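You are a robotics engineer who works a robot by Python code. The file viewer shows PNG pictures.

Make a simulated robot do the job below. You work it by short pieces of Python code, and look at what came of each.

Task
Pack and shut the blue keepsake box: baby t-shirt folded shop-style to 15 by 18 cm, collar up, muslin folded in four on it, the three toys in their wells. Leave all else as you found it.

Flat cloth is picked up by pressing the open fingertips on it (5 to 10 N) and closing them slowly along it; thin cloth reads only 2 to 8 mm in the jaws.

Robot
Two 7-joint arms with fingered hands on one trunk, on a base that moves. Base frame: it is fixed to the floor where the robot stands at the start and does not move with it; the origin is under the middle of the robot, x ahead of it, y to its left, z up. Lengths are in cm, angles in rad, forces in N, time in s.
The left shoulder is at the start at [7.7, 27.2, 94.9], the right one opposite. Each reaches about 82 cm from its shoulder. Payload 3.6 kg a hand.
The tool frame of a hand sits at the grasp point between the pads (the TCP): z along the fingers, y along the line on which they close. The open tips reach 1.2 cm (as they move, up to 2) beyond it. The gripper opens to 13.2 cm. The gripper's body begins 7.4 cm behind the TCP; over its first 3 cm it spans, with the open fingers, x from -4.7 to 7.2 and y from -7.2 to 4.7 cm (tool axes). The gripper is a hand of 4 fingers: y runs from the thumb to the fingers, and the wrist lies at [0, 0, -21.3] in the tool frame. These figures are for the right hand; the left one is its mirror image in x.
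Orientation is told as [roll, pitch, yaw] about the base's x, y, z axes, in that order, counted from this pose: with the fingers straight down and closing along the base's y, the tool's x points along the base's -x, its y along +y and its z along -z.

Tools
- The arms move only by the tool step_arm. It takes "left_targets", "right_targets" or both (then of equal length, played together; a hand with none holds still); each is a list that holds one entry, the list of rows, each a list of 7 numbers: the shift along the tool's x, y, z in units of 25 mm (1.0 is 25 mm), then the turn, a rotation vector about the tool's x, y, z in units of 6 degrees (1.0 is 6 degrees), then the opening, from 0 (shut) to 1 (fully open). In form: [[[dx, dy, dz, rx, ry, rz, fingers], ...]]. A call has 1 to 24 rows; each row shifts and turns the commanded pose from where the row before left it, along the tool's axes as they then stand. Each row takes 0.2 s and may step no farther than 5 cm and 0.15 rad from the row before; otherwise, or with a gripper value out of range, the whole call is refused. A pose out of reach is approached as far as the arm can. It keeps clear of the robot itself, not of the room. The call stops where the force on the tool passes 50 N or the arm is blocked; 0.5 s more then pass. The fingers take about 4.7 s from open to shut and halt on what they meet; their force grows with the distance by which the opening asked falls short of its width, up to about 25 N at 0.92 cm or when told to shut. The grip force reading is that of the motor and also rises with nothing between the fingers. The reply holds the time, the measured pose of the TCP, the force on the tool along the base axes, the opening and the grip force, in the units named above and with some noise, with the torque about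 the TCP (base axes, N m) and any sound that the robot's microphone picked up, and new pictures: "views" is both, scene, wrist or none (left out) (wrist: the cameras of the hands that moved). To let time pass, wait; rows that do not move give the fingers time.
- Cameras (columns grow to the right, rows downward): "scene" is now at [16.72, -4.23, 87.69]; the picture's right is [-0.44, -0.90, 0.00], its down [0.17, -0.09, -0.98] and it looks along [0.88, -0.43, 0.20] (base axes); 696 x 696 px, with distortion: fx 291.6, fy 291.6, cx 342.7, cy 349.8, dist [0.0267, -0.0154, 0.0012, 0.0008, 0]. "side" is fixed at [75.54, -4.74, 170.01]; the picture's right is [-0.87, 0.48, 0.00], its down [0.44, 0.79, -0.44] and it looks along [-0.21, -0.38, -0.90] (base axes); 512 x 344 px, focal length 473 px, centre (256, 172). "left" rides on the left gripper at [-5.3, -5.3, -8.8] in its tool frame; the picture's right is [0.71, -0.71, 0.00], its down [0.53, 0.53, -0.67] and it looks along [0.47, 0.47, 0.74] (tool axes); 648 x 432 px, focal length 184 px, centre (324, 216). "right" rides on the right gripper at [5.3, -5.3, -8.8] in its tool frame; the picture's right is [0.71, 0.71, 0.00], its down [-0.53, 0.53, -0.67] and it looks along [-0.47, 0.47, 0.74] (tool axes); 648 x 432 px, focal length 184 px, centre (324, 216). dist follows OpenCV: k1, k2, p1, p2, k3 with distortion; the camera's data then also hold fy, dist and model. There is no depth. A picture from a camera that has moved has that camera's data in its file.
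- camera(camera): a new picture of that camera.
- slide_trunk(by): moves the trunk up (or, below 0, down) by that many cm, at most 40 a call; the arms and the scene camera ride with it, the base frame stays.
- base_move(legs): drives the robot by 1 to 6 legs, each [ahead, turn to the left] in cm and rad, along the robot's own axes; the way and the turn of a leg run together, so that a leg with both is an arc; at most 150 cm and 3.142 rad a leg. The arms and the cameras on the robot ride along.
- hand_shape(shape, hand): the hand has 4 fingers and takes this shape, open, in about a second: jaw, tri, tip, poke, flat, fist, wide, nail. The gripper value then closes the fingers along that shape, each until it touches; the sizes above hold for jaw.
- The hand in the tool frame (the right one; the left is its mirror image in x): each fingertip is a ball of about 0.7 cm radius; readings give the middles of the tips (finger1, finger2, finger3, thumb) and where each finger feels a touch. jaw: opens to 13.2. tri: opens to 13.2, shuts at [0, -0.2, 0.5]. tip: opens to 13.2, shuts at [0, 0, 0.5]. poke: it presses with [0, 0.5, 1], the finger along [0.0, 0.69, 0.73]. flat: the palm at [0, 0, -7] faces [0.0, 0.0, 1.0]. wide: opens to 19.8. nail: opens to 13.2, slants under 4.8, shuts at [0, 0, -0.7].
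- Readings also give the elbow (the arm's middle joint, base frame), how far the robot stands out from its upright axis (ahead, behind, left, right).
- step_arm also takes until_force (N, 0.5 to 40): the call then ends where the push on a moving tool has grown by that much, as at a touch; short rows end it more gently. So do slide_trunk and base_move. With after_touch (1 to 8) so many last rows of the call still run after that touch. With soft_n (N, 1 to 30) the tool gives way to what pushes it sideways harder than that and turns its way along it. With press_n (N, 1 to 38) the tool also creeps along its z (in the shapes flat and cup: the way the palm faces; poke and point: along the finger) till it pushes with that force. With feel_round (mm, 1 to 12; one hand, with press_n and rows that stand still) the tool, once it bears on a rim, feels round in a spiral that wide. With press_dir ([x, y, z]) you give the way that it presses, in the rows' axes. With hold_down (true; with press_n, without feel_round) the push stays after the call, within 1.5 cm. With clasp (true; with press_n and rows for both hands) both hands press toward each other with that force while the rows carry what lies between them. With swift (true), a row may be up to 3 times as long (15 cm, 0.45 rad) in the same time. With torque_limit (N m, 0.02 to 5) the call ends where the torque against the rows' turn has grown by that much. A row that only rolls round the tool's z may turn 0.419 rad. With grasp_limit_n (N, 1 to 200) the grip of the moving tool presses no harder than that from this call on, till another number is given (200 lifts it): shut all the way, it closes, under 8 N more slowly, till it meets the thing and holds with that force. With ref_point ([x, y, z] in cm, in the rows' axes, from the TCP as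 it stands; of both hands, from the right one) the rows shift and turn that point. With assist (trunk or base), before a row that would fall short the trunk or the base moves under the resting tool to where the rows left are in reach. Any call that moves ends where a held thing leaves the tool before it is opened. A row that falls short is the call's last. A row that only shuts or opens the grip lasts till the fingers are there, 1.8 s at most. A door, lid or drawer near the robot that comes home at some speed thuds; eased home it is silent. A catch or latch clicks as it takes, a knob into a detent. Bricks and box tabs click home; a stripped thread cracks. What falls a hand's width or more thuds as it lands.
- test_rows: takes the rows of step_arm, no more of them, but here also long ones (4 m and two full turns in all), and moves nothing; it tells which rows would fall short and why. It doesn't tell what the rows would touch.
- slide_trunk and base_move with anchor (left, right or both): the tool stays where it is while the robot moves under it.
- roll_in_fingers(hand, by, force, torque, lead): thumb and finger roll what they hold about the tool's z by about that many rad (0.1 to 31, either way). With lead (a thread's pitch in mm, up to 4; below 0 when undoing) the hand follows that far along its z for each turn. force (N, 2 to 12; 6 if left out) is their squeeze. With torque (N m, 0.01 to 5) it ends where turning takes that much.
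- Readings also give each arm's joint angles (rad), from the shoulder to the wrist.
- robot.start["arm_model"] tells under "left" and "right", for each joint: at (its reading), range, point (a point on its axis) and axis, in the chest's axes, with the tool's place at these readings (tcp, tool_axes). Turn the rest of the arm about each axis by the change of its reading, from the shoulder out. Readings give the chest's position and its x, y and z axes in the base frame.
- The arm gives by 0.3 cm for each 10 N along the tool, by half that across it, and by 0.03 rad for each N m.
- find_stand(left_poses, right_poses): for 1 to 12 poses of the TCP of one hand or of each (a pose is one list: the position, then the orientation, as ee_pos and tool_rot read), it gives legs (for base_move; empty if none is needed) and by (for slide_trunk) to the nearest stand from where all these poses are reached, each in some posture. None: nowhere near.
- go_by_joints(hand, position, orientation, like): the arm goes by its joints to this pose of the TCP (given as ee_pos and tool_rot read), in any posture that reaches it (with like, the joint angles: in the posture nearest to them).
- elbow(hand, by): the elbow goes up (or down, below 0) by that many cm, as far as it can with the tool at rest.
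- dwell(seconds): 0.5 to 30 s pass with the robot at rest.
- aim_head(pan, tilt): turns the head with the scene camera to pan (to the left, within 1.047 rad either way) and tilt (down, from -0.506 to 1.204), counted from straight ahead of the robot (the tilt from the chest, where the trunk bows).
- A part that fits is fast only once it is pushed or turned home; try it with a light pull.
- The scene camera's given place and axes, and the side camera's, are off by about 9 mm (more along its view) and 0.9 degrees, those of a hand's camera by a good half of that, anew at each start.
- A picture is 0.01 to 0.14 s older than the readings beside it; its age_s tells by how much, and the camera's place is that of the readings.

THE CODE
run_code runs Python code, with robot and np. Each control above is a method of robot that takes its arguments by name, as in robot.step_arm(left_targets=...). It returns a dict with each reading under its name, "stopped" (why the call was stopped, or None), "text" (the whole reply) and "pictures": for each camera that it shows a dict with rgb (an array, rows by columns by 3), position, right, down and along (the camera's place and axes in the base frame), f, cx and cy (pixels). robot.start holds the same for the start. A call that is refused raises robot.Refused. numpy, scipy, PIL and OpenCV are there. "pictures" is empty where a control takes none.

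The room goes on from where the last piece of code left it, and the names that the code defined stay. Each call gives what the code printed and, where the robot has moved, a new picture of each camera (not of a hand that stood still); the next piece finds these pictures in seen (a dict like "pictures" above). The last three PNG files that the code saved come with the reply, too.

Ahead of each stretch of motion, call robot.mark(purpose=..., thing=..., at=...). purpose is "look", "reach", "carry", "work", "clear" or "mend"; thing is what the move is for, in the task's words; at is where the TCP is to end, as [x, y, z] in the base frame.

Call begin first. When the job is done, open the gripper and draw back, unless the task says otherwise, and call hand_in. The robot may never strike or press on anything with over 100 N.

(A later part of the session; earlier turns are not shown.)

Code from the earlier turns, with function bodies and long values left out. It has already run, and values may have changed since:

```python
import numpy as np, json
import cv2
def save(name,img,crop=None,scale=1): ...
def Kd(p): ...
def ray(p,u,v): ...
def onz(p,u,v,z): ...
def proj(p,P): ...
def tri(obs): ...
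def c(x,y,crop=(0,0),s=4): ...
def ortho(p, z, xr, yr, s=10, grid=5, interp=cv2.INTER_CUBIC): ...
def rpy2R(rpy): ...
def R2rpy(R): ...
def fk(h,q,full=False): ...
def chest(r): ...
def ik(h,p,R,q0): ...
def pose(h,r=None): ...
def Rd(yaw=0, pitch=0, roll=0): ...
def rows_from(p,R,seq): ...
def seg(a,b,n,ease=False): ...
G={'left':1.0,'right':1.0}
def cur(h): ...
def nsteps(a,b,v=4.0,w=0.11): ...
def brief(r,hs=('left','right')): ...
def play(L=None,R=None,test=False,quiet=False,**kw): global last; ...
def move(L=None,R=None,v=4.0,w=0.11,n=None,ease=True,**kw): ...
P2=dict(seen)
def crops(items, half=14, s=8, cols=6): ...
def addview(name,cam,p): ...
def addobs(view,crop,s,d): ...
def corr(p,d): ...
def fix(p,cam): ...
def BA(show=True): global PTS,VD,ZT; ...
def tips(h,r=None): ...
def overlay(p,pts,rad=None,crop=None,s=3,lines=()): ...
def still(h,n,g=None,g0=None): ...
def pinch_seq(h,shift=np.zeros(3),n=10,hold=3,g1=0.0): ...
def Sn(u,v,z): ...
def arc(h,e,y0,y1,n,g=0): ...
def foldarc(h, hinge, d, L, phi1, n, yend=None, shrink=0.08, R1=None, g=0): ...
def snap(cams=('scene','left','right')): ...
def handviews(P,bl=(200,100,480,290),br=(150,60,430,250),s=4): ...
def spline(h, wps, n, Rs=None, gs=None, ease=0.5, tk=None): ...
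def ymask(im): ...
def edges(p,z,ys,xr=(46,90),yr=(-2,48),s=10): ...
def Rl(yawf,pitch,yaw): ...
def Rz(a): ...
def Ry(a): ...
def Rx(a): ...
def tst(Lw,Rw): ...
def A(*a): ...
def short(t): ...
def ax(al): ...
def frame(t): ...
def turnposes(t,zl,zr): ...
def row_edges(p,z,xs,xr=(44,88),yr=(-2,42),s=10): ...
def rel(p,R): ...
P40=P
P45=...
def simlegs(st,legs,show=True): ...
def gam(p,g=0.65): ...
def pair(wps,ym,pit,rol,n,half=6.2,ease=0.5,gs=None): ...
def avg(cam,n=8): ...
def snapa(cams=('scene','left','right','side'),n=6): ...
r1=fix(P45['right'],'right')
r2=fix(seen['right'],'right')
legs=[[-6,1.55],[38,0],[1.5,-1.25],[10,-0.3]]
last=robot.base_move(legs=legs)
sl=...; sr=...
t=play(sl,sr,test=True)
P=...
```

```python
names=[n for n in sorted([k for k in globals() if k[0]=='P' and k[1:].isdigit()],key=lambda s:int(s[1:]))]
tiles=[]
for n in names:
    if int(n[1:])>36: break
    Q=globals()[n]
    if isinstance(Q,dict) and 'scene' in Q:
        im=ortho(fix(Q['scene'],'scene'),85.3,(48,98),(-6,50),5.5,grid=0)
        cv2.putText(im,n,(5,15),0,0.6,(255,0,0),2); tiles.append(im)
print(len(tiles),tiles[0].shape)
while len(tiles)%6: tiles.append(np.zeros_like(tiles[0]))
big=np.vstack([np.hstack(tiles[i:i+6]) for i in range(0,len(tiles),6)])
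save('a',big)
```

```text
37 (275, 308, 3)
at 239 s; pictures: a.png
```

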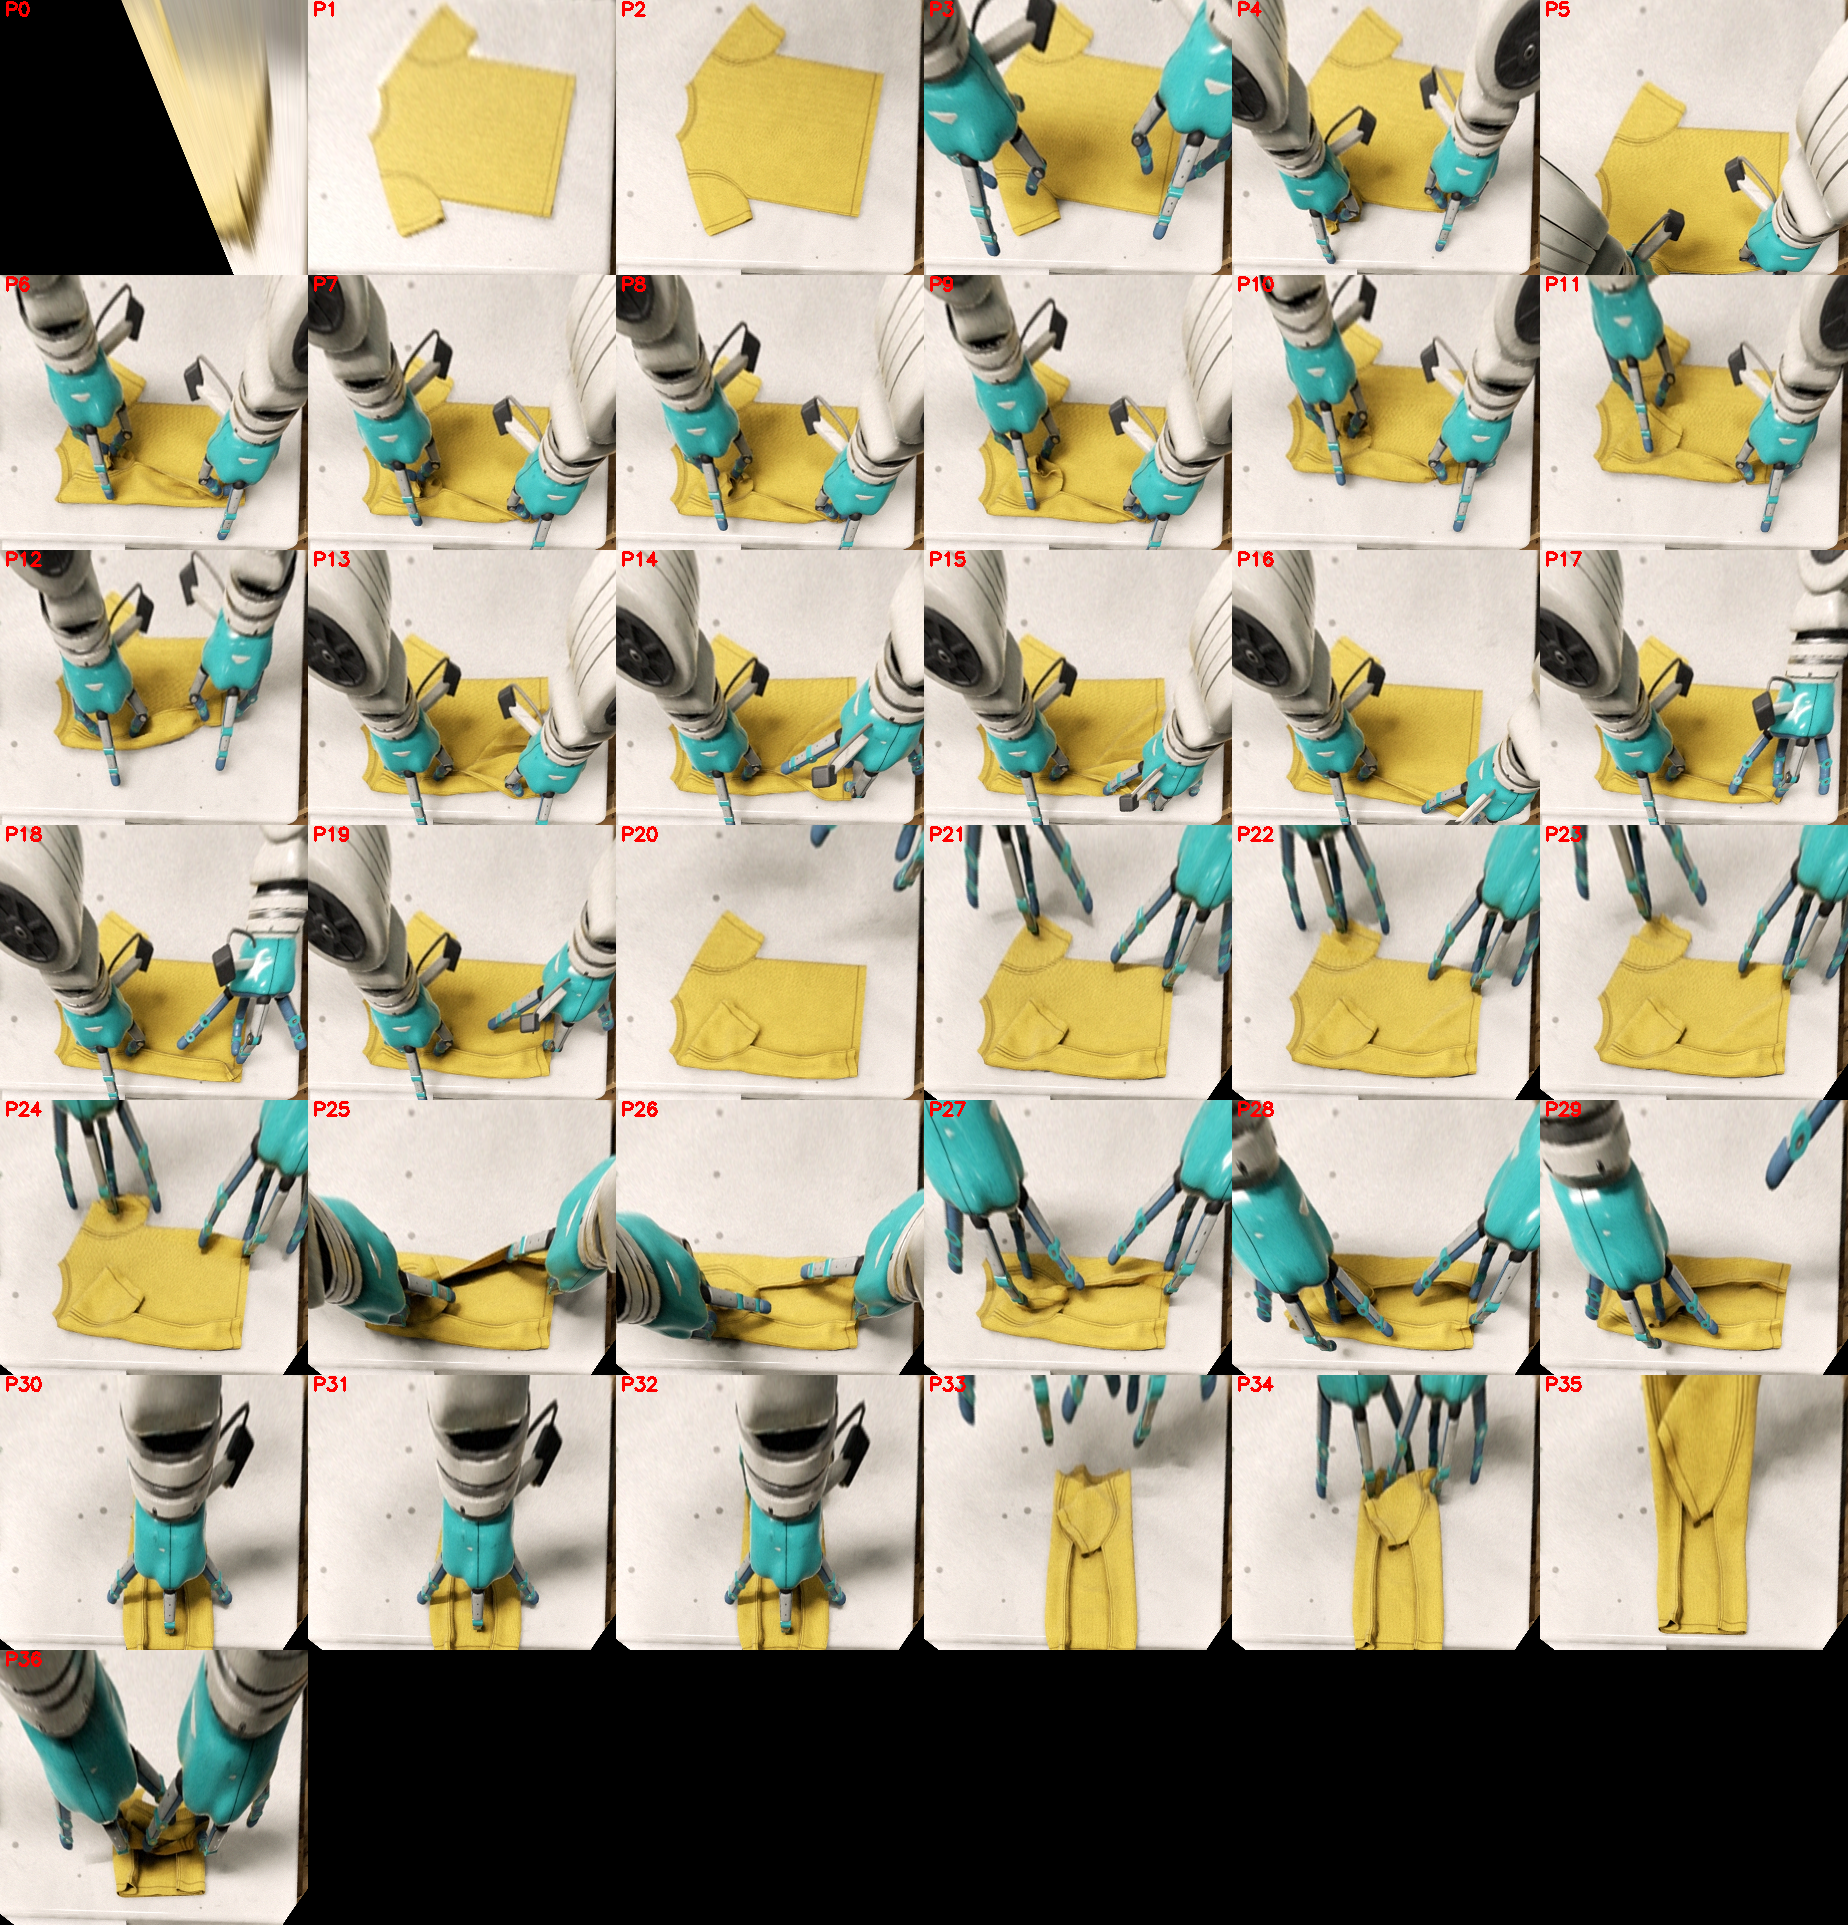

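```python
save('a',np.hstack([ortho(fix(P[k],k),85.4,(50,78),(0,38),20,grid=2) for k in ('scene',)]+[ortho(fix(P2['scene'],'scene'),85.2,(52,100),(-2,44),560/48,grid=2)[:560]]))
def campose(Q,h):
    p=Q[h]; R=np.array([p['right'],p['down'],p['along']]).T
    s=-1 if h=='left' else 1
    Rc=np.array([[0.71,0.71*s,0],[-0.53*s,0.53,-0.67],[-0.47*s,0.47,0.74]]).T
    Rt=R@np.linalg.inv(Rc); return np.round(np.array(p['position'])-Rt@A(5.3*s,-5.3,-8.8),1),np.round(Rt[:,2],2),np.round(Rt[:,1],2)
for n in (21,22,23,24,25,26,27,28,29):
    Q=globals()['P%d'%n]
    print(n,[campose(Q,h) for h in ('left','right') if h in Q])
cc=17.5
for tilt in (0,0.15):
  print('left side',tilt,short(tst([(A(72,30,95),Rd(np.pi/2),.2),(A(79,cc+19.5,86.3),Rd(0,-0.1),.2),(A(79,cc+8,97),Rd(0,-0.1,0.1),0),(A(79,cc-4,88),Rd(0,-0.1,0.2),0)],
   [(A(65,10,95),Rd(np.pi/2),.2),(A(56,cc+12,86.3),Rd(np.pi,0,tilt),.2),(A(56,cc+8,90),Rd(np.pi,0,0.3),0),(A(56,cc+4,88),Rd(np.pi,0,0.5),0)])))
  print('right side',tilt,short(tst([(A(65,26,95),Rd(np.pi/2),.2),(A(56,cc-12,86.3),Rd(0,0,-tilt),.2),(A(56,cc-8,90),Rd(0,0,-0.3),0),(A(56,cc-4,88),Rd(0,0,-0.5),0)],
   [(A(72,5,95),Rd(np.pi/2),.2),(A(79,cc-19.5,86.3),Rd(np.pi,-0.1),.2),(A(79,cc-8,97),Rd(np.pi,-0.1,-0.1),0),(A(79,cc+4,88),Rd(np.pi,-0.1,-0.2),0)])))
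```

```text
21 [(array([80.5, 29.8, 86.1]), array([-0., -0., -1.]), array([-1.  ,  0.04, -0.01])), (array([70.8,  5.8, 85.9]), array([-0.,  0., -1.]), array([-1.  ,  0.05, -0.  ]))]
22 [(array([79.6, 29.8, 85.8]), array([-0.  , -0.01, -1.  ]), array([-1.  ,  0.04, -0.01])), (array([70. ,  5.9, 85.6]), array([-0.,  0., -1.]), array([-1.  ,  0.05, -0.  ]))]
23 [(array([79.7, 29.9, 87.6]), array([-0., -0., -1.]), array([-1.  ,  0.04, -0.  ])), (array([69.9,  5.8, 86.8]), array([-0.01,  0.  , -1.  ]), array([-1.  ,  0.05,  0.  ]))]
24 [(array([79. , 29.1, 85.8]), array([-0.  , -0.01, -1.  ]), array([-1.  ,  0.04, -0.  ])), (array([69.8,  5.8, 86.9]), array([-0.01,  0.  , -1.  ]), array([-1.  ,  0.05,  0.  ]))]
25 [(array([60. , 31.1, 88.2]), array([ 0.57, -0.06, -0.82]), array([-0.81,  0.07, -0.58])), (array([66. ,  6.3, 87.7]), array([ 0.66, -0.05, -0.75]), array([-0.74,  0.07, -0.66]))]
26 [(array([57.7, 31.3, 88.9]), array([ 0.57, -0.06, -0.82]), array([-0.81,  0.07, -0.58])), (array([62.1,  6.6, 88.2]), array([ 0.66, -0.05, -0.75]), array([-0.74,  0.07, -0.66]))]
27 [(array([61.8, 30.5, 88.2]), array([-0.16,  0.01, -0.99]), array([-0.98,  0.09,  0.15])), (array([63.8,  6.5, 87.6]), array([-0.17,  0.01, -0.99]), array([-0.98,  0.09,  0.16]))]
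28 [(array([54.3, 30.3, 88.2]), array([-0.16,  0.01, -0.99]), array([-0.98,  0.09,  0.15])), (array([58.8,  7. , 87.6]), array([-0.17,  0.01, -0.99]), array([-0.98,  0.09,  0.16]))]
29 [(array([54.8, 27.7, 88. ]), array([-0.16,  0.01, -0.99]), array([-0.98,  0.09,  0.15])), (array([59.8,  3.9, 96.6]), array([-0.17,  0.01, -0.99]), array([-0.98,  0.09,  0.16]))]
left side 0 left hand would fall short: row 4 (row 4: the arm would meet the robot's body; short by 5.8 cm and 0.035 rad; no clear posture reaches the last pose from here; it does with the base 10.0 cm ahead and 0.0 to the left and the trunk moved by -30.0)
right side 0 right hand would fall short: row 4 (row 4: the arm would meet the robot's body; short by 5.3 cm and 0.035 rad; no clear posture reaches the last pose from here; it does with the base 10.0 cm ahead and 0.0 to the left and the trunk moved by -30.0)
left side 0.15 left hand would fall short: row 4 (row 4: the arm would meet the robot's body; short by 5.8 cm and 0.035 rad; no clear posture reaches the last pose from here; it does with the base 10.0 cm ahead and 0.0 to the left and the trunk moved by -30.0)
right side 0.15 right hand would fall short: row 4 (row 4: the arm would meet the robot's body; short by 5.3 cm and 0.035 rad; no clear posture reaches the last pose from here; it does with the base 10.0 cm ahead and 0.0 to the left and the trunk moved by -30.0)
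at 239 s; pictures: scene, side, a.png
```

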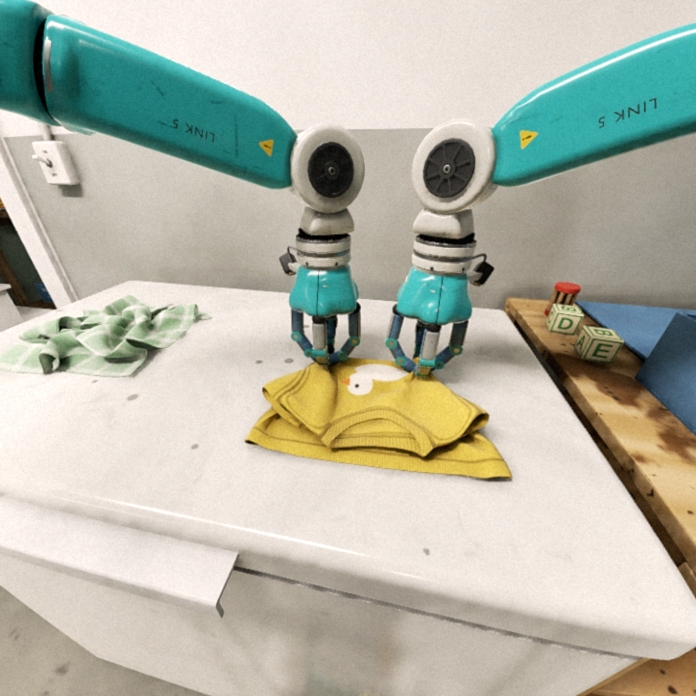

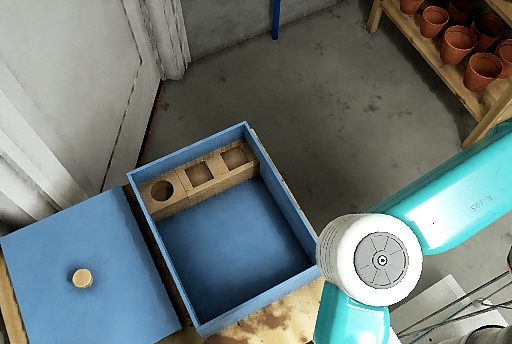

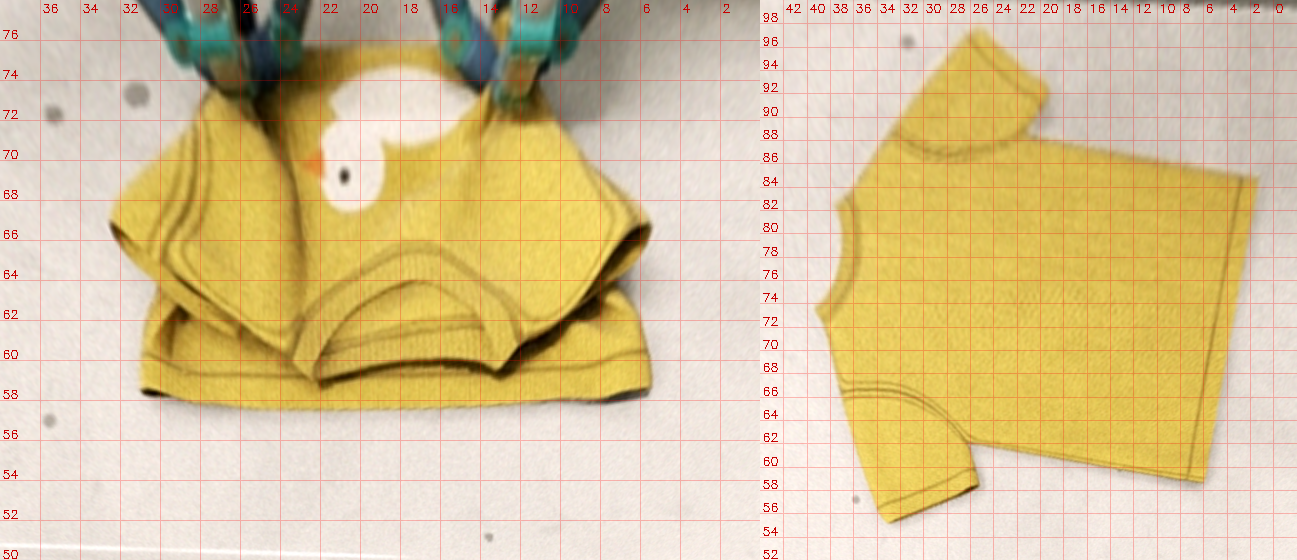

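```python
robot.mark(purpose='mend',thing='baby t-shirt',at=[58.5,18.3,93])
Rv=Rd(np.pi/2)
pl,Rl_,_=cur('left'); pr,Rr_,_=cur('right')
sl=[(pl,Rl_,0.14),(pl,Rl_,0.2),(pl+A(0,0,0.3),Rl_,0.24)]; sr=[(pr,Rr_,0.14),(pr,Rr_,0.2),(pr+A(0,0,0.3),Rr_,0.24)]
G['left']=G['right']=0.24
sl+=spline('left',[pl+A(0,0.3,3.5),A(66,28.5,95),A(58.5,30.2,93)],10,Rs=[Rv,Rv,Rv])
sr+=spline('right',[pr+A(0,-0.3,3.5),A(66,8.5,95),A(58.5,6.4,93)],10,Rs=[Rv,Rv,Rv])
play(sl,sr)
P=snap(); P51=P
save('a',P['scene'],(200,300,560,550),3.5)
ims=[ortho(fix(P[k],k),85.4,(52,78),(0,38),18,grid=2) for k in ('scene','left','right')]
save('b',np.hstack(ims))
```

```text
t 242.6 stopped None base [21.93, 17.1, 0.012] chest [22.32, 17.14, 119.8]
  left [58.52, 30.23, 92.95] [0.002, 0.005, 1.567] F [0.1, -0.3, 0.0] w 3.2 gf 0.0 q [1.494, 0.801, -1.555, 2.042, -1.644, 1.278, 1.527]
  right [58.54, 6.41, 92.9] [-0.002, -0.005, 1.564] F [-0.1, 0.0, -0.6] w 3.0 gf 0.0 q [1.621, 0.749, -1.689, 2.028, -1.593, 1.159, 1.602]
  > left joints allow a turn about the tool's z of: [4.538, -1.396]
  > right joints allow a turn about the tool's z of: [1.396, -4.538]
  > stops so far: 1
at 243 s; pictures: scene, right, left, side, a.png
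```

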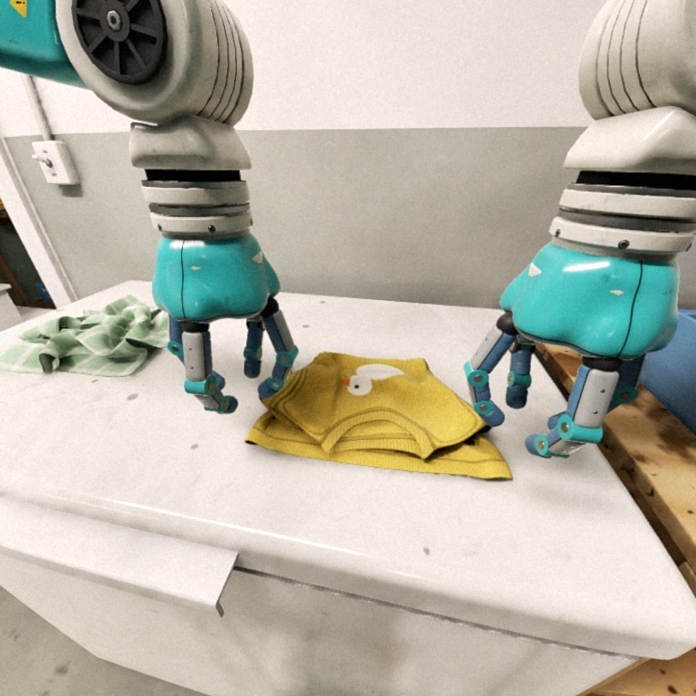

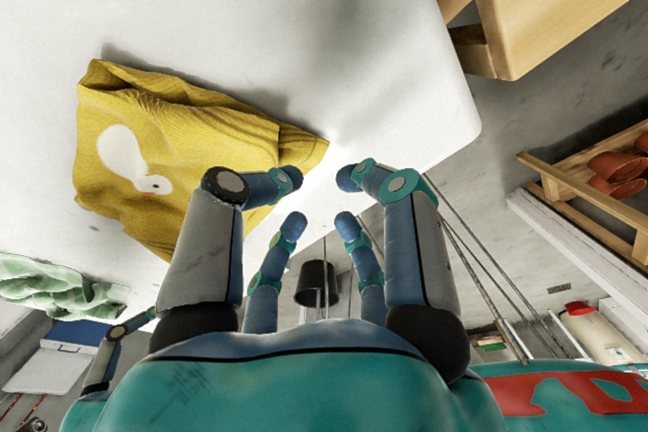

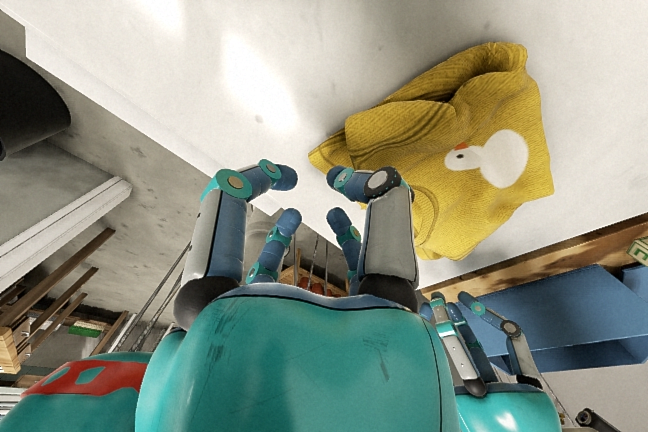

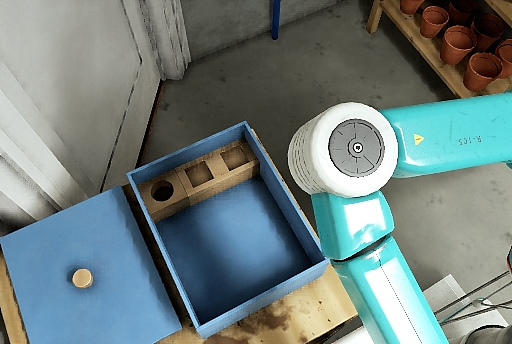

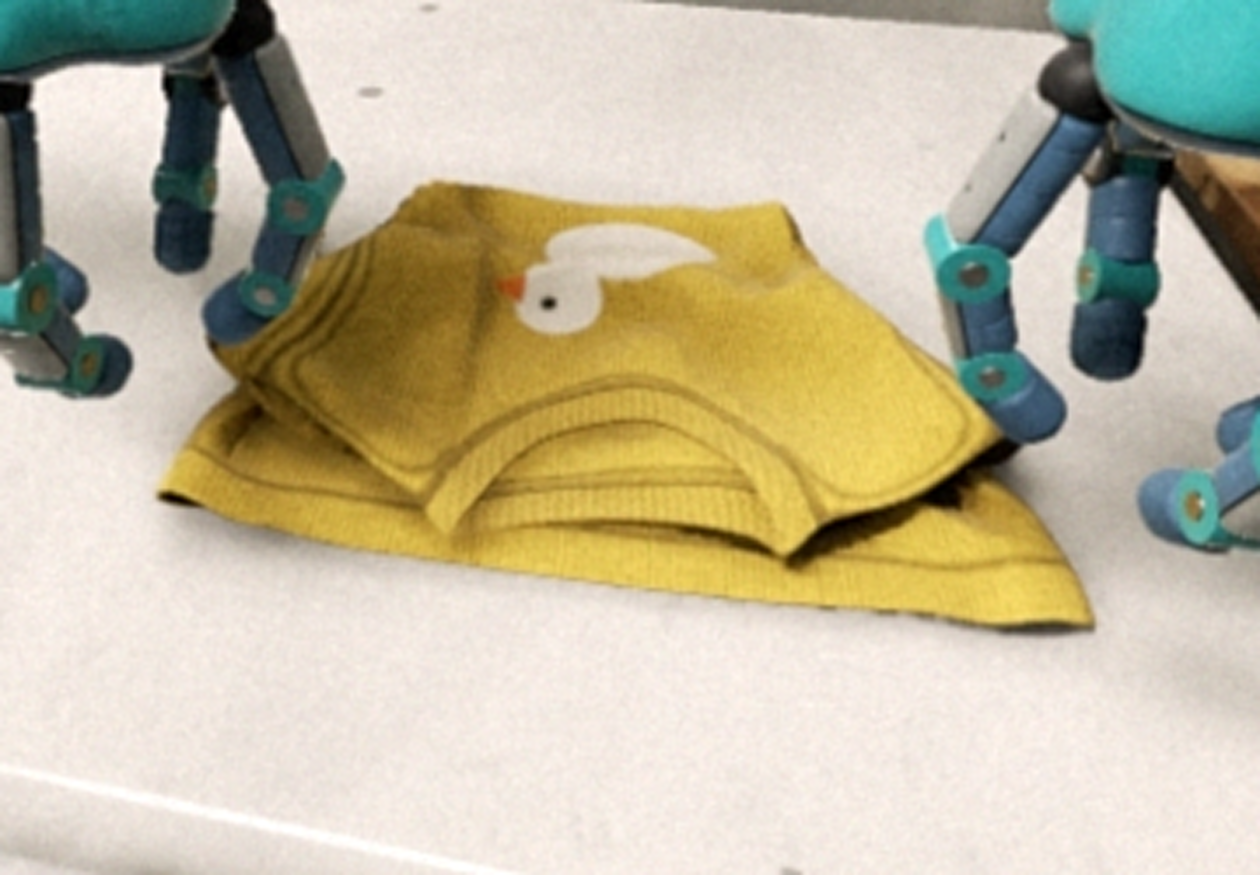

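```python
F={k:fix(P[k],k) for k in P}
print('hemL',tri([(F['scene'],245.5,441.5),(F['left'],308,155)]),onz(F['left'],308,155,85.6))
print('hemR',tri([(F['scene'],512.5,479),(F['right'],329,143)]),onz(F['right'],329,143,85.4))
print('shL',tri([(F['scene'],259,398),(F['left'],346,120)]))
print('shR',tri([(F['scene'],487,426),(F['right'],279,125)]))
save('c',np.hstack(ims))
```

```text
hemL (array([58.13, 30.81, 85.55]), [0.12, 0.12]) [58.08 30.92 85.6 ]
hemR (array([58.6 ,  5.31, 85.11]), [0.01, 0.01]) [58.68  5.22 85.4 ]
shL (array([62.89, 31.09, 87.14]), [0.05, 0.05])
shR (array([62.88,  6.73, 86.94]), [0.2, 0.2])
at 243 s; pictures: none, as the robot has not moved
```

```python
robot.mark(purpose='mend',thing='baby t-shirt',at=[59.3,18.1,86.3])
def grab(L=None,R=None,shiftL=np.zeros(3),shiftR=np.zeros(3),press=6,n=5,npinch=9,lim=15,nst=4):
    move(L=L,R=R,n=n,quiet=True)
    play(still('left',nst) if L else None,still('right',nst) if R else None,press_n=press)
    play(pinch_seq('left',shiftL,n=npinch) if L else None,pinch_seq('right',shiftR,n=npinch) if R else None,press_n=press,grasp_limit_n=lim)
    print(last['left_fingertips'],last['right_fingertips'])
grab((A(59.15,29.55,86.6),Rd(np.pi/2,-0.03,-0.03),0.24),(A(59.55,6.65,86.5),Rd(np.pi/2,-0.03,0.03),0.24),A(0.2,-0.6,0),A(0.2,0.6,0))
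P=snap(); P52=P
save('a',P['scene'],(200,300,560,550),3.5)
save('b',handviews(P,(200,100,450,290),(200,100,450,290),4))
```

```text
t 245.4 stopped None base [21.93, 17.1, 0.012] chest [22.27, 17.14, 119.83]
  left [59.21, 29.46, 86.25] [-0.032, 0.031, 1.568] F [0.1, 0.7, 7.2] w 3.22 gf 0.1 q [1.374, 0.724, -1.623, 1.957, -1.829, 1.185, 1.545]
  right [59.53, 6.73, 86.08] [-0.03, -0.031, 1.574] F [0.6, -1.0, 5.3] w 3.24 gf 0.1 q [1.492, 0.675, -1.754, 1.932, -1.772, 1.07, 1.609]
  > left_mean force: [0.27, 0.2, 3.68]
  > right_mean force: [-0.16, -0.75, 3.48]
  > right_touch: [[2.2, 0.35, 1.35], [0.46, 2.27, 1.35], -, -]
  > left joints allow a turn about the tool's z of: [4.538, -1.92]
  > right joints allow a turn about the tool's z of: [1.396, -4.538]
  > stops so far: 1
t 249.7 stopped None base [21.93, 17.1, 0.012] chest [22.26, 17.15, 119.82]
  left [59.33, 28.98, 85.94] [-0.033, 0.028, 1.569] F [-0.1, 1.4, 6.1] w 1.92 gf 15.2 q [1.37, 0.702, -1.621, 1.937, -1.833, 1.189, 1.55]
  right [59.74, 7.28, 85.78] [-0.032, -0.031, 1.574] F [0.2, -0.8, 4.5] w 1.8 gf 15.6 q [1.485, 0.656, -1.751, 1.911, -1.773, 1.07, 1.609]
  > left_mean force: [-0.18, 1.33, 5.95]
  > right_mean force: [0.05, -1.41, 5.93]
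  > left joints allow a turn about the tool's z of: [4.538, -1.92]
  > right joints allow a turn about the tool's z of: [1.396, -4.538]
  > stops so far: 1
[[-0.81, -0.02, 0.02], [-0.01, 0.92, 0.19], [0.8, 0.11, 0.02], [0.05, -0.94, 0.17]] [[0.97, 0.11, 0.25], [-0.01, 0.82, 0.25], [-0.74, 0.06, 0.24], [0.08, -1.01, 0.19]]
at 250 s; pictures: scene, right, left, side, a.png, b.png
```

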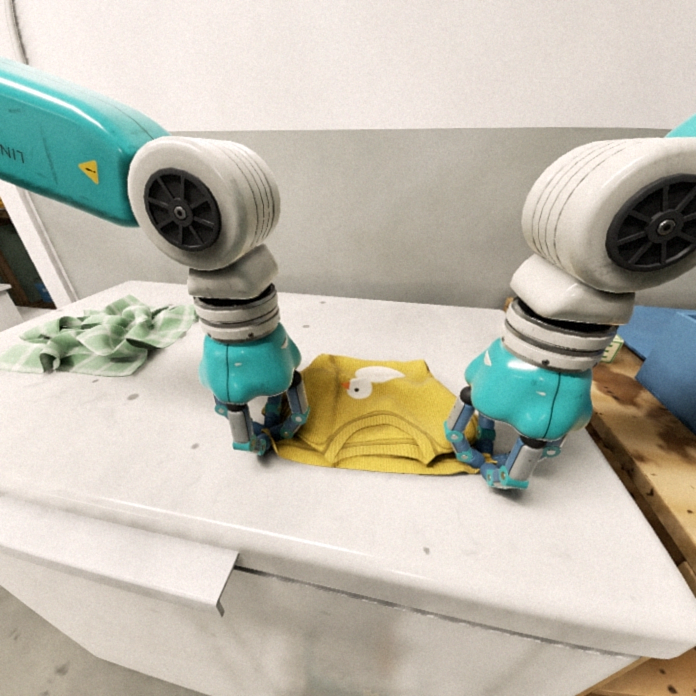

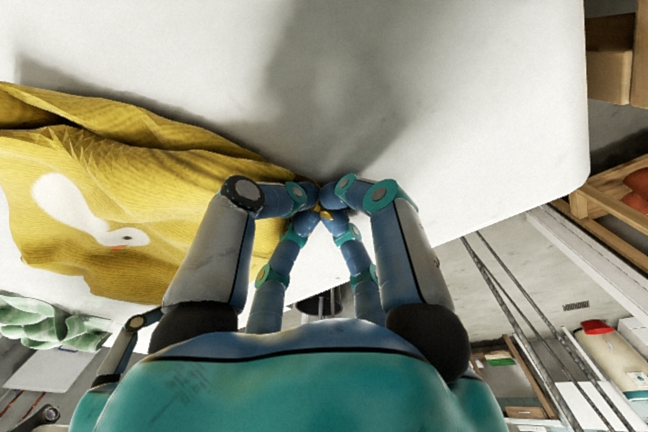

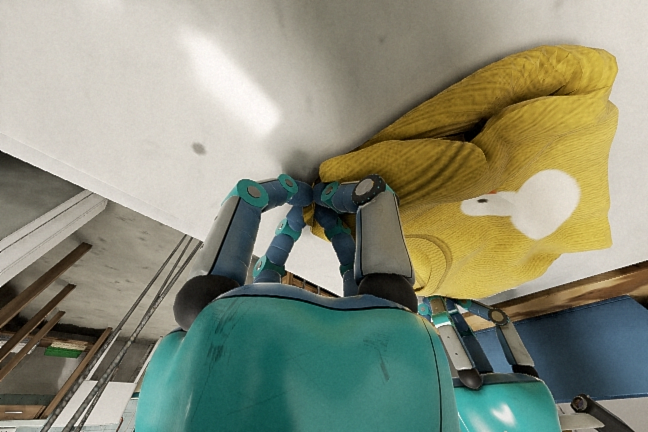

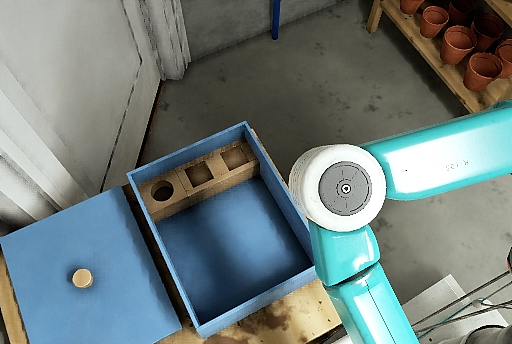

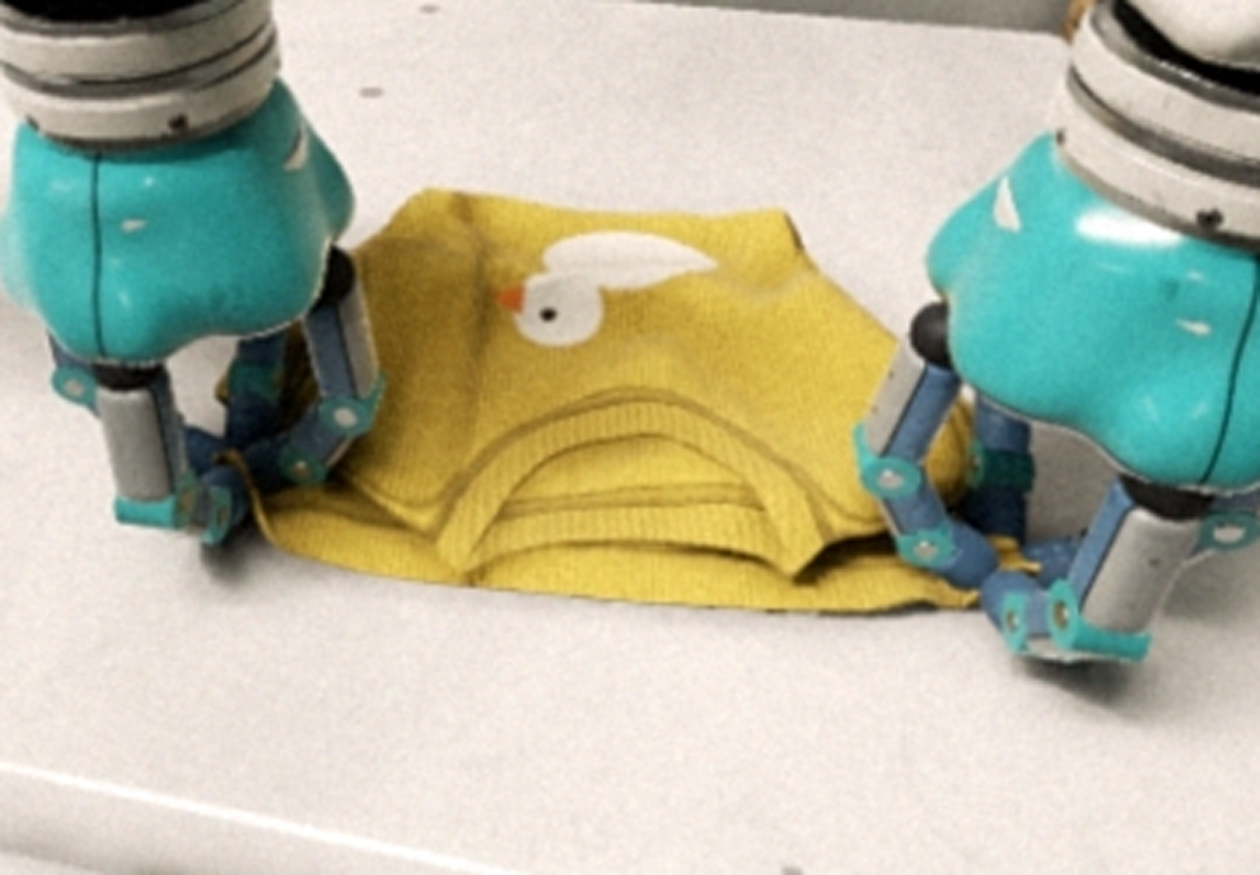

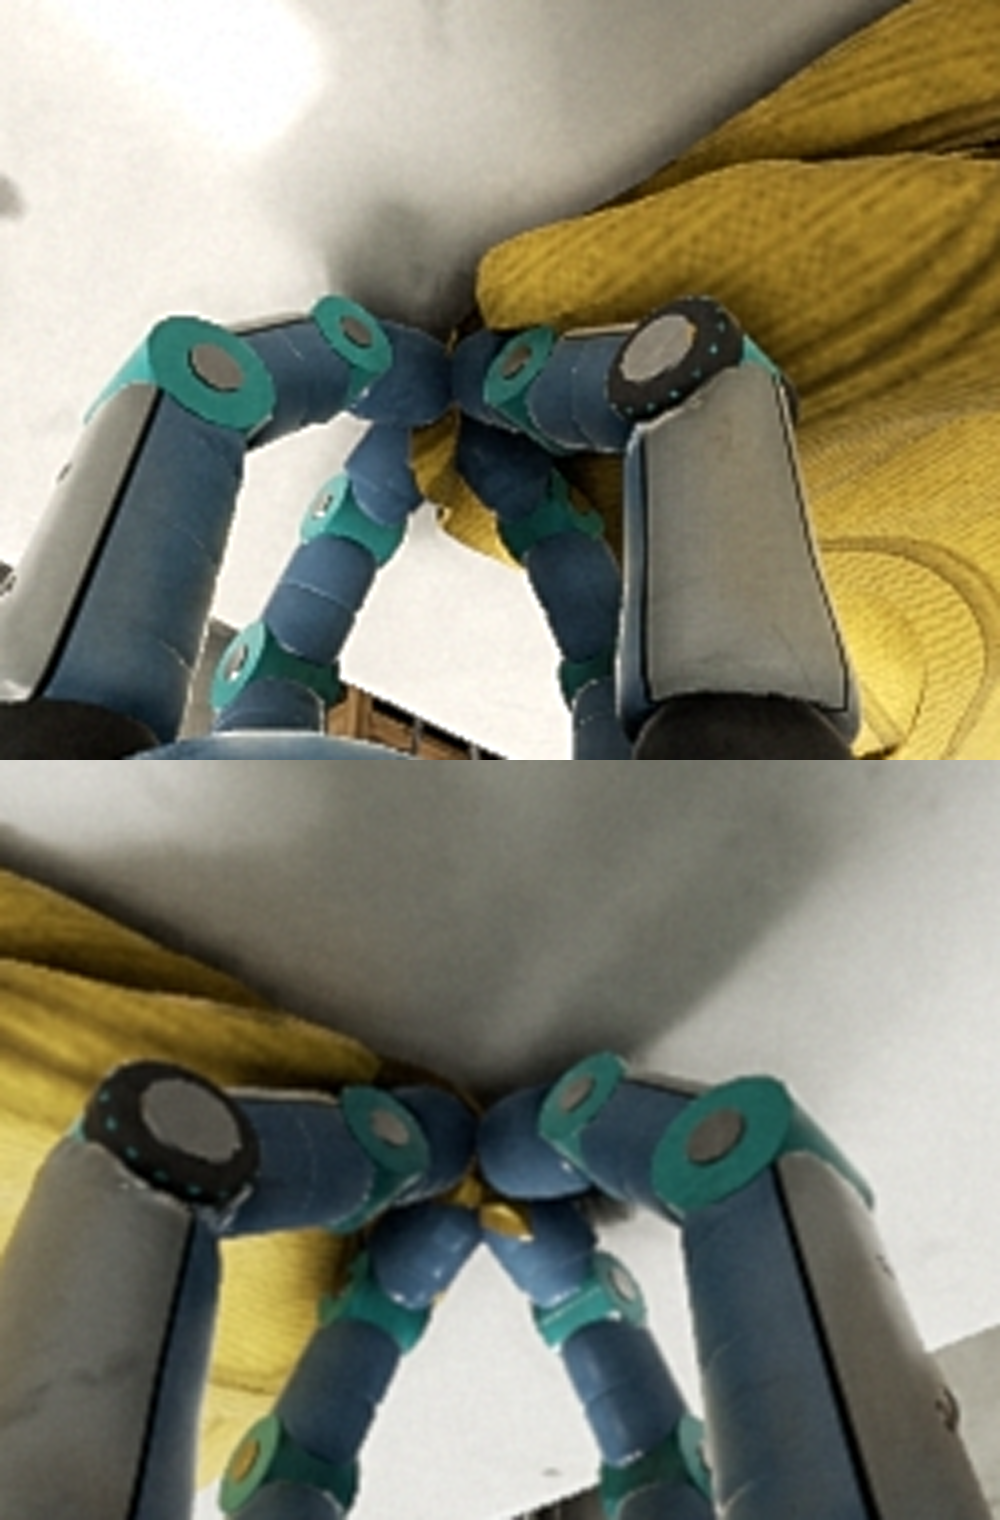

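```python
robot.mark(purpose='mend',thing='baby t-shirt',at=[74,17.8,110])
sl,sr=pair([(60.5,92),(65,101),(74,110)],[18.1,18,17.8],[-0.03,-0.1,-0.25],[0]*3,14,half=11.0)
t=play(sl,sr,test=True)
if 'every row is in reach' in t['text']:
    play(sl,sr)
    print(last['left_fingertips'],last['right_fingertips'])
    P=snap(); P53=P
```

```text
every row is in reach
left fingertips at the last pose, as now bent (base frame): [[74.1, 29.5, 109.6], [73.3, 28.7, 109.3], [74.1, 27.9, 109.6], [75.0, 28.7, 109.8]]
right fingertips at the last pose, as now bent (base frame): [[74.1, 6.0, 109.5], [73.3, 6.9, 109.3], [74.1, 7.7, 109.5], [75.0, 6.9, 109.7]]
t 253.0 stopped None base [21.93, 17.1, 0.012] chest [22.33, 17.13, 119.78]
  left [74.12, 28.75, 109.74] [-0.242, 0.012, 1.566] F [-0.3, -0.2, -0.7] w 1.56 gf 14.3 q [1.745, 0.759, -1.384, 1.574, -1.52, 1.44, 1.166]
  right [74.0, 6.91, 109.67] [-0.246, -0.012, 1.576] F [0.3, 0.5, -1.0] w 1.78 gf 14.7 q [1.833, 0.771, -1.511, 1.592, -1.449, 1.356, 1.201]
  > left joints allow a turn about the tool's z of: [4.014, -1.745]
  > right joints allow a turn about the tool's z of: [1.745, -4.189]
  > stops so far: 1
[[-0.86, 0.03, 0.16], [-0.01, 0.92, 0.19], [0.69, 0.02, 0.08], [0.05, -0.89, 0.23]] [[0.99, -0.01, 0.24], [-0.01, 0.82, 0.25], [-0.74, 0.06, 0.24], [0.08, -1.01, 0.19]]
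at 253 s; pictures: scene, right, left, side
```

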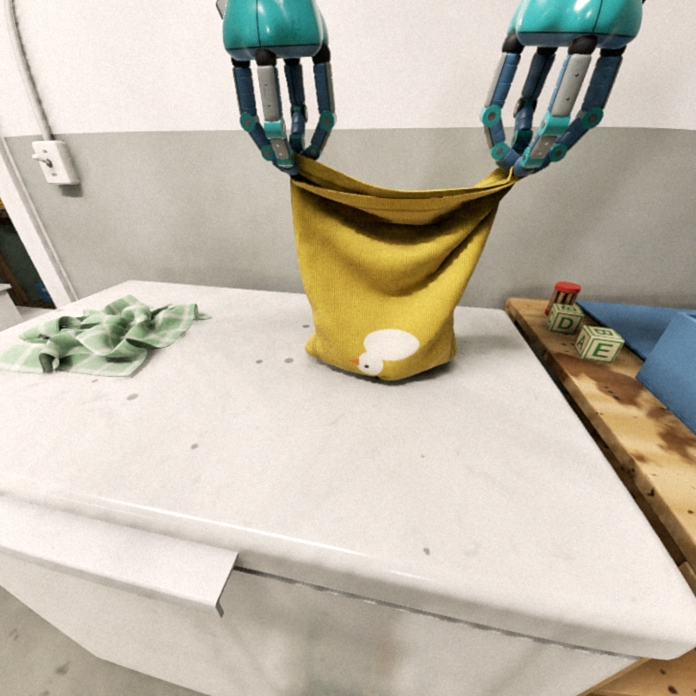

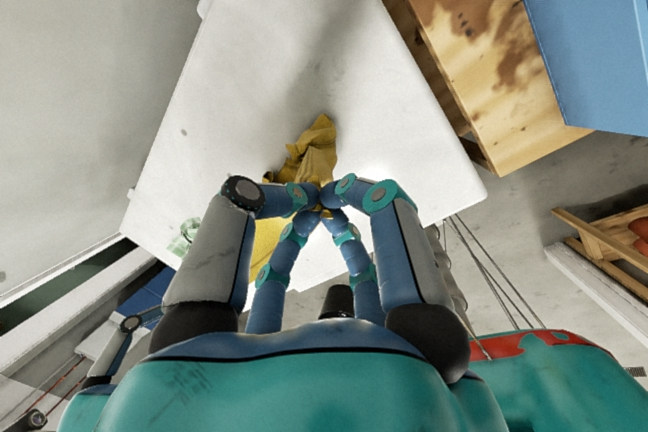

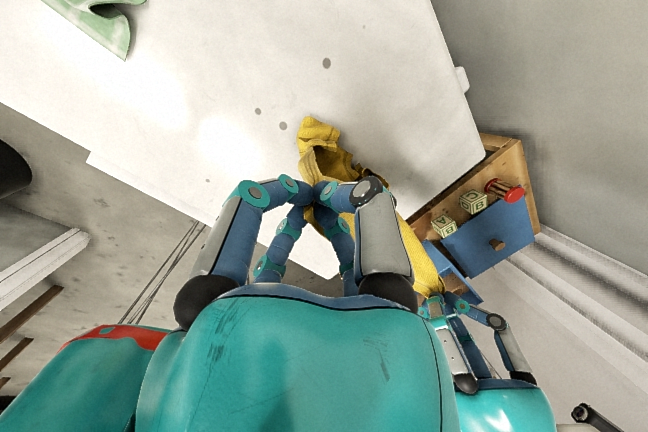

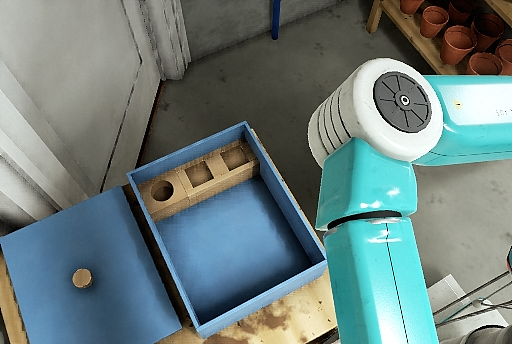

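```python
robot.mark(purpose='mend',thing='baby t-shirt',at=[87,17.5,124])
sl,sr=pair([(80,118),(87,124)],[17.6,17.5],[-0.5,-0.75],[0]*2,10,half=11.5)
t=play(sl,sr,test=True)
if 'every row is in reach' in t['text']:
    play(sl,sr)
    print(last['left_fingertips'],last['right_fingertips'])
    P=snap(); P54=P
    save('a',P['scene'],(240,30,540,380),3)
```

```text
every row is in reach
left fingertips at the last pose, as now bent (base frame): [[87.0, 29.8, 123.9], [86.4, 29.0, 123.3], [87.0, 28.3, 124.0], [87.8, 29.0, 124.5]]
right fingertips at the last pose, as now bent (base frame): [[87.1, 5.0, 123.9], [86.5, 5.9, 123.3], [87.1, 6.7, 123.9], [87.8, 5.9, 124.6]]
t 256.3 stopped None base [21.93, 17.1, 0.012] chest [22.34, 17.14, 119.84]
  left [86.93, 29.05, 124.05] [-0.759, 0.012, 1.564] F [-0.1, -0.5, -2.0] w 1.52 gf 14.8 q [1.899, 0.707, -1.37, 1.274, -1.826, 1.274, 1.025]
  right [86.96, 5.9, 123.95] [-0.752, -0.012, 1.579] F [1.3, 1.1, -1.0] w 1.74 gf 15.6 q [1.974, 0.735, -1.511, 1.295, -1.735, 1.208, 1.061]
  > left joints allow a turn about the tool's z of: [4.014, -2.094]
  > right joints allow a turn about the tool's z of: [1.92, -4.014]
  > stops so far: 1
[[-0.8, 0.03, 0.25], [-0.01, 0.92, 0.19], [0.74, 0.0, 0.14], [-0.03, -0.89, 0.24]] [[1.03, 0.02, 0.24], [-0.01, 0.82, 0.25], [-0.69, -0.08, 0.14], [0.08, -1.01, 0.19]]
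at 256 s; pictures: scene, right, left, side, a.png
```

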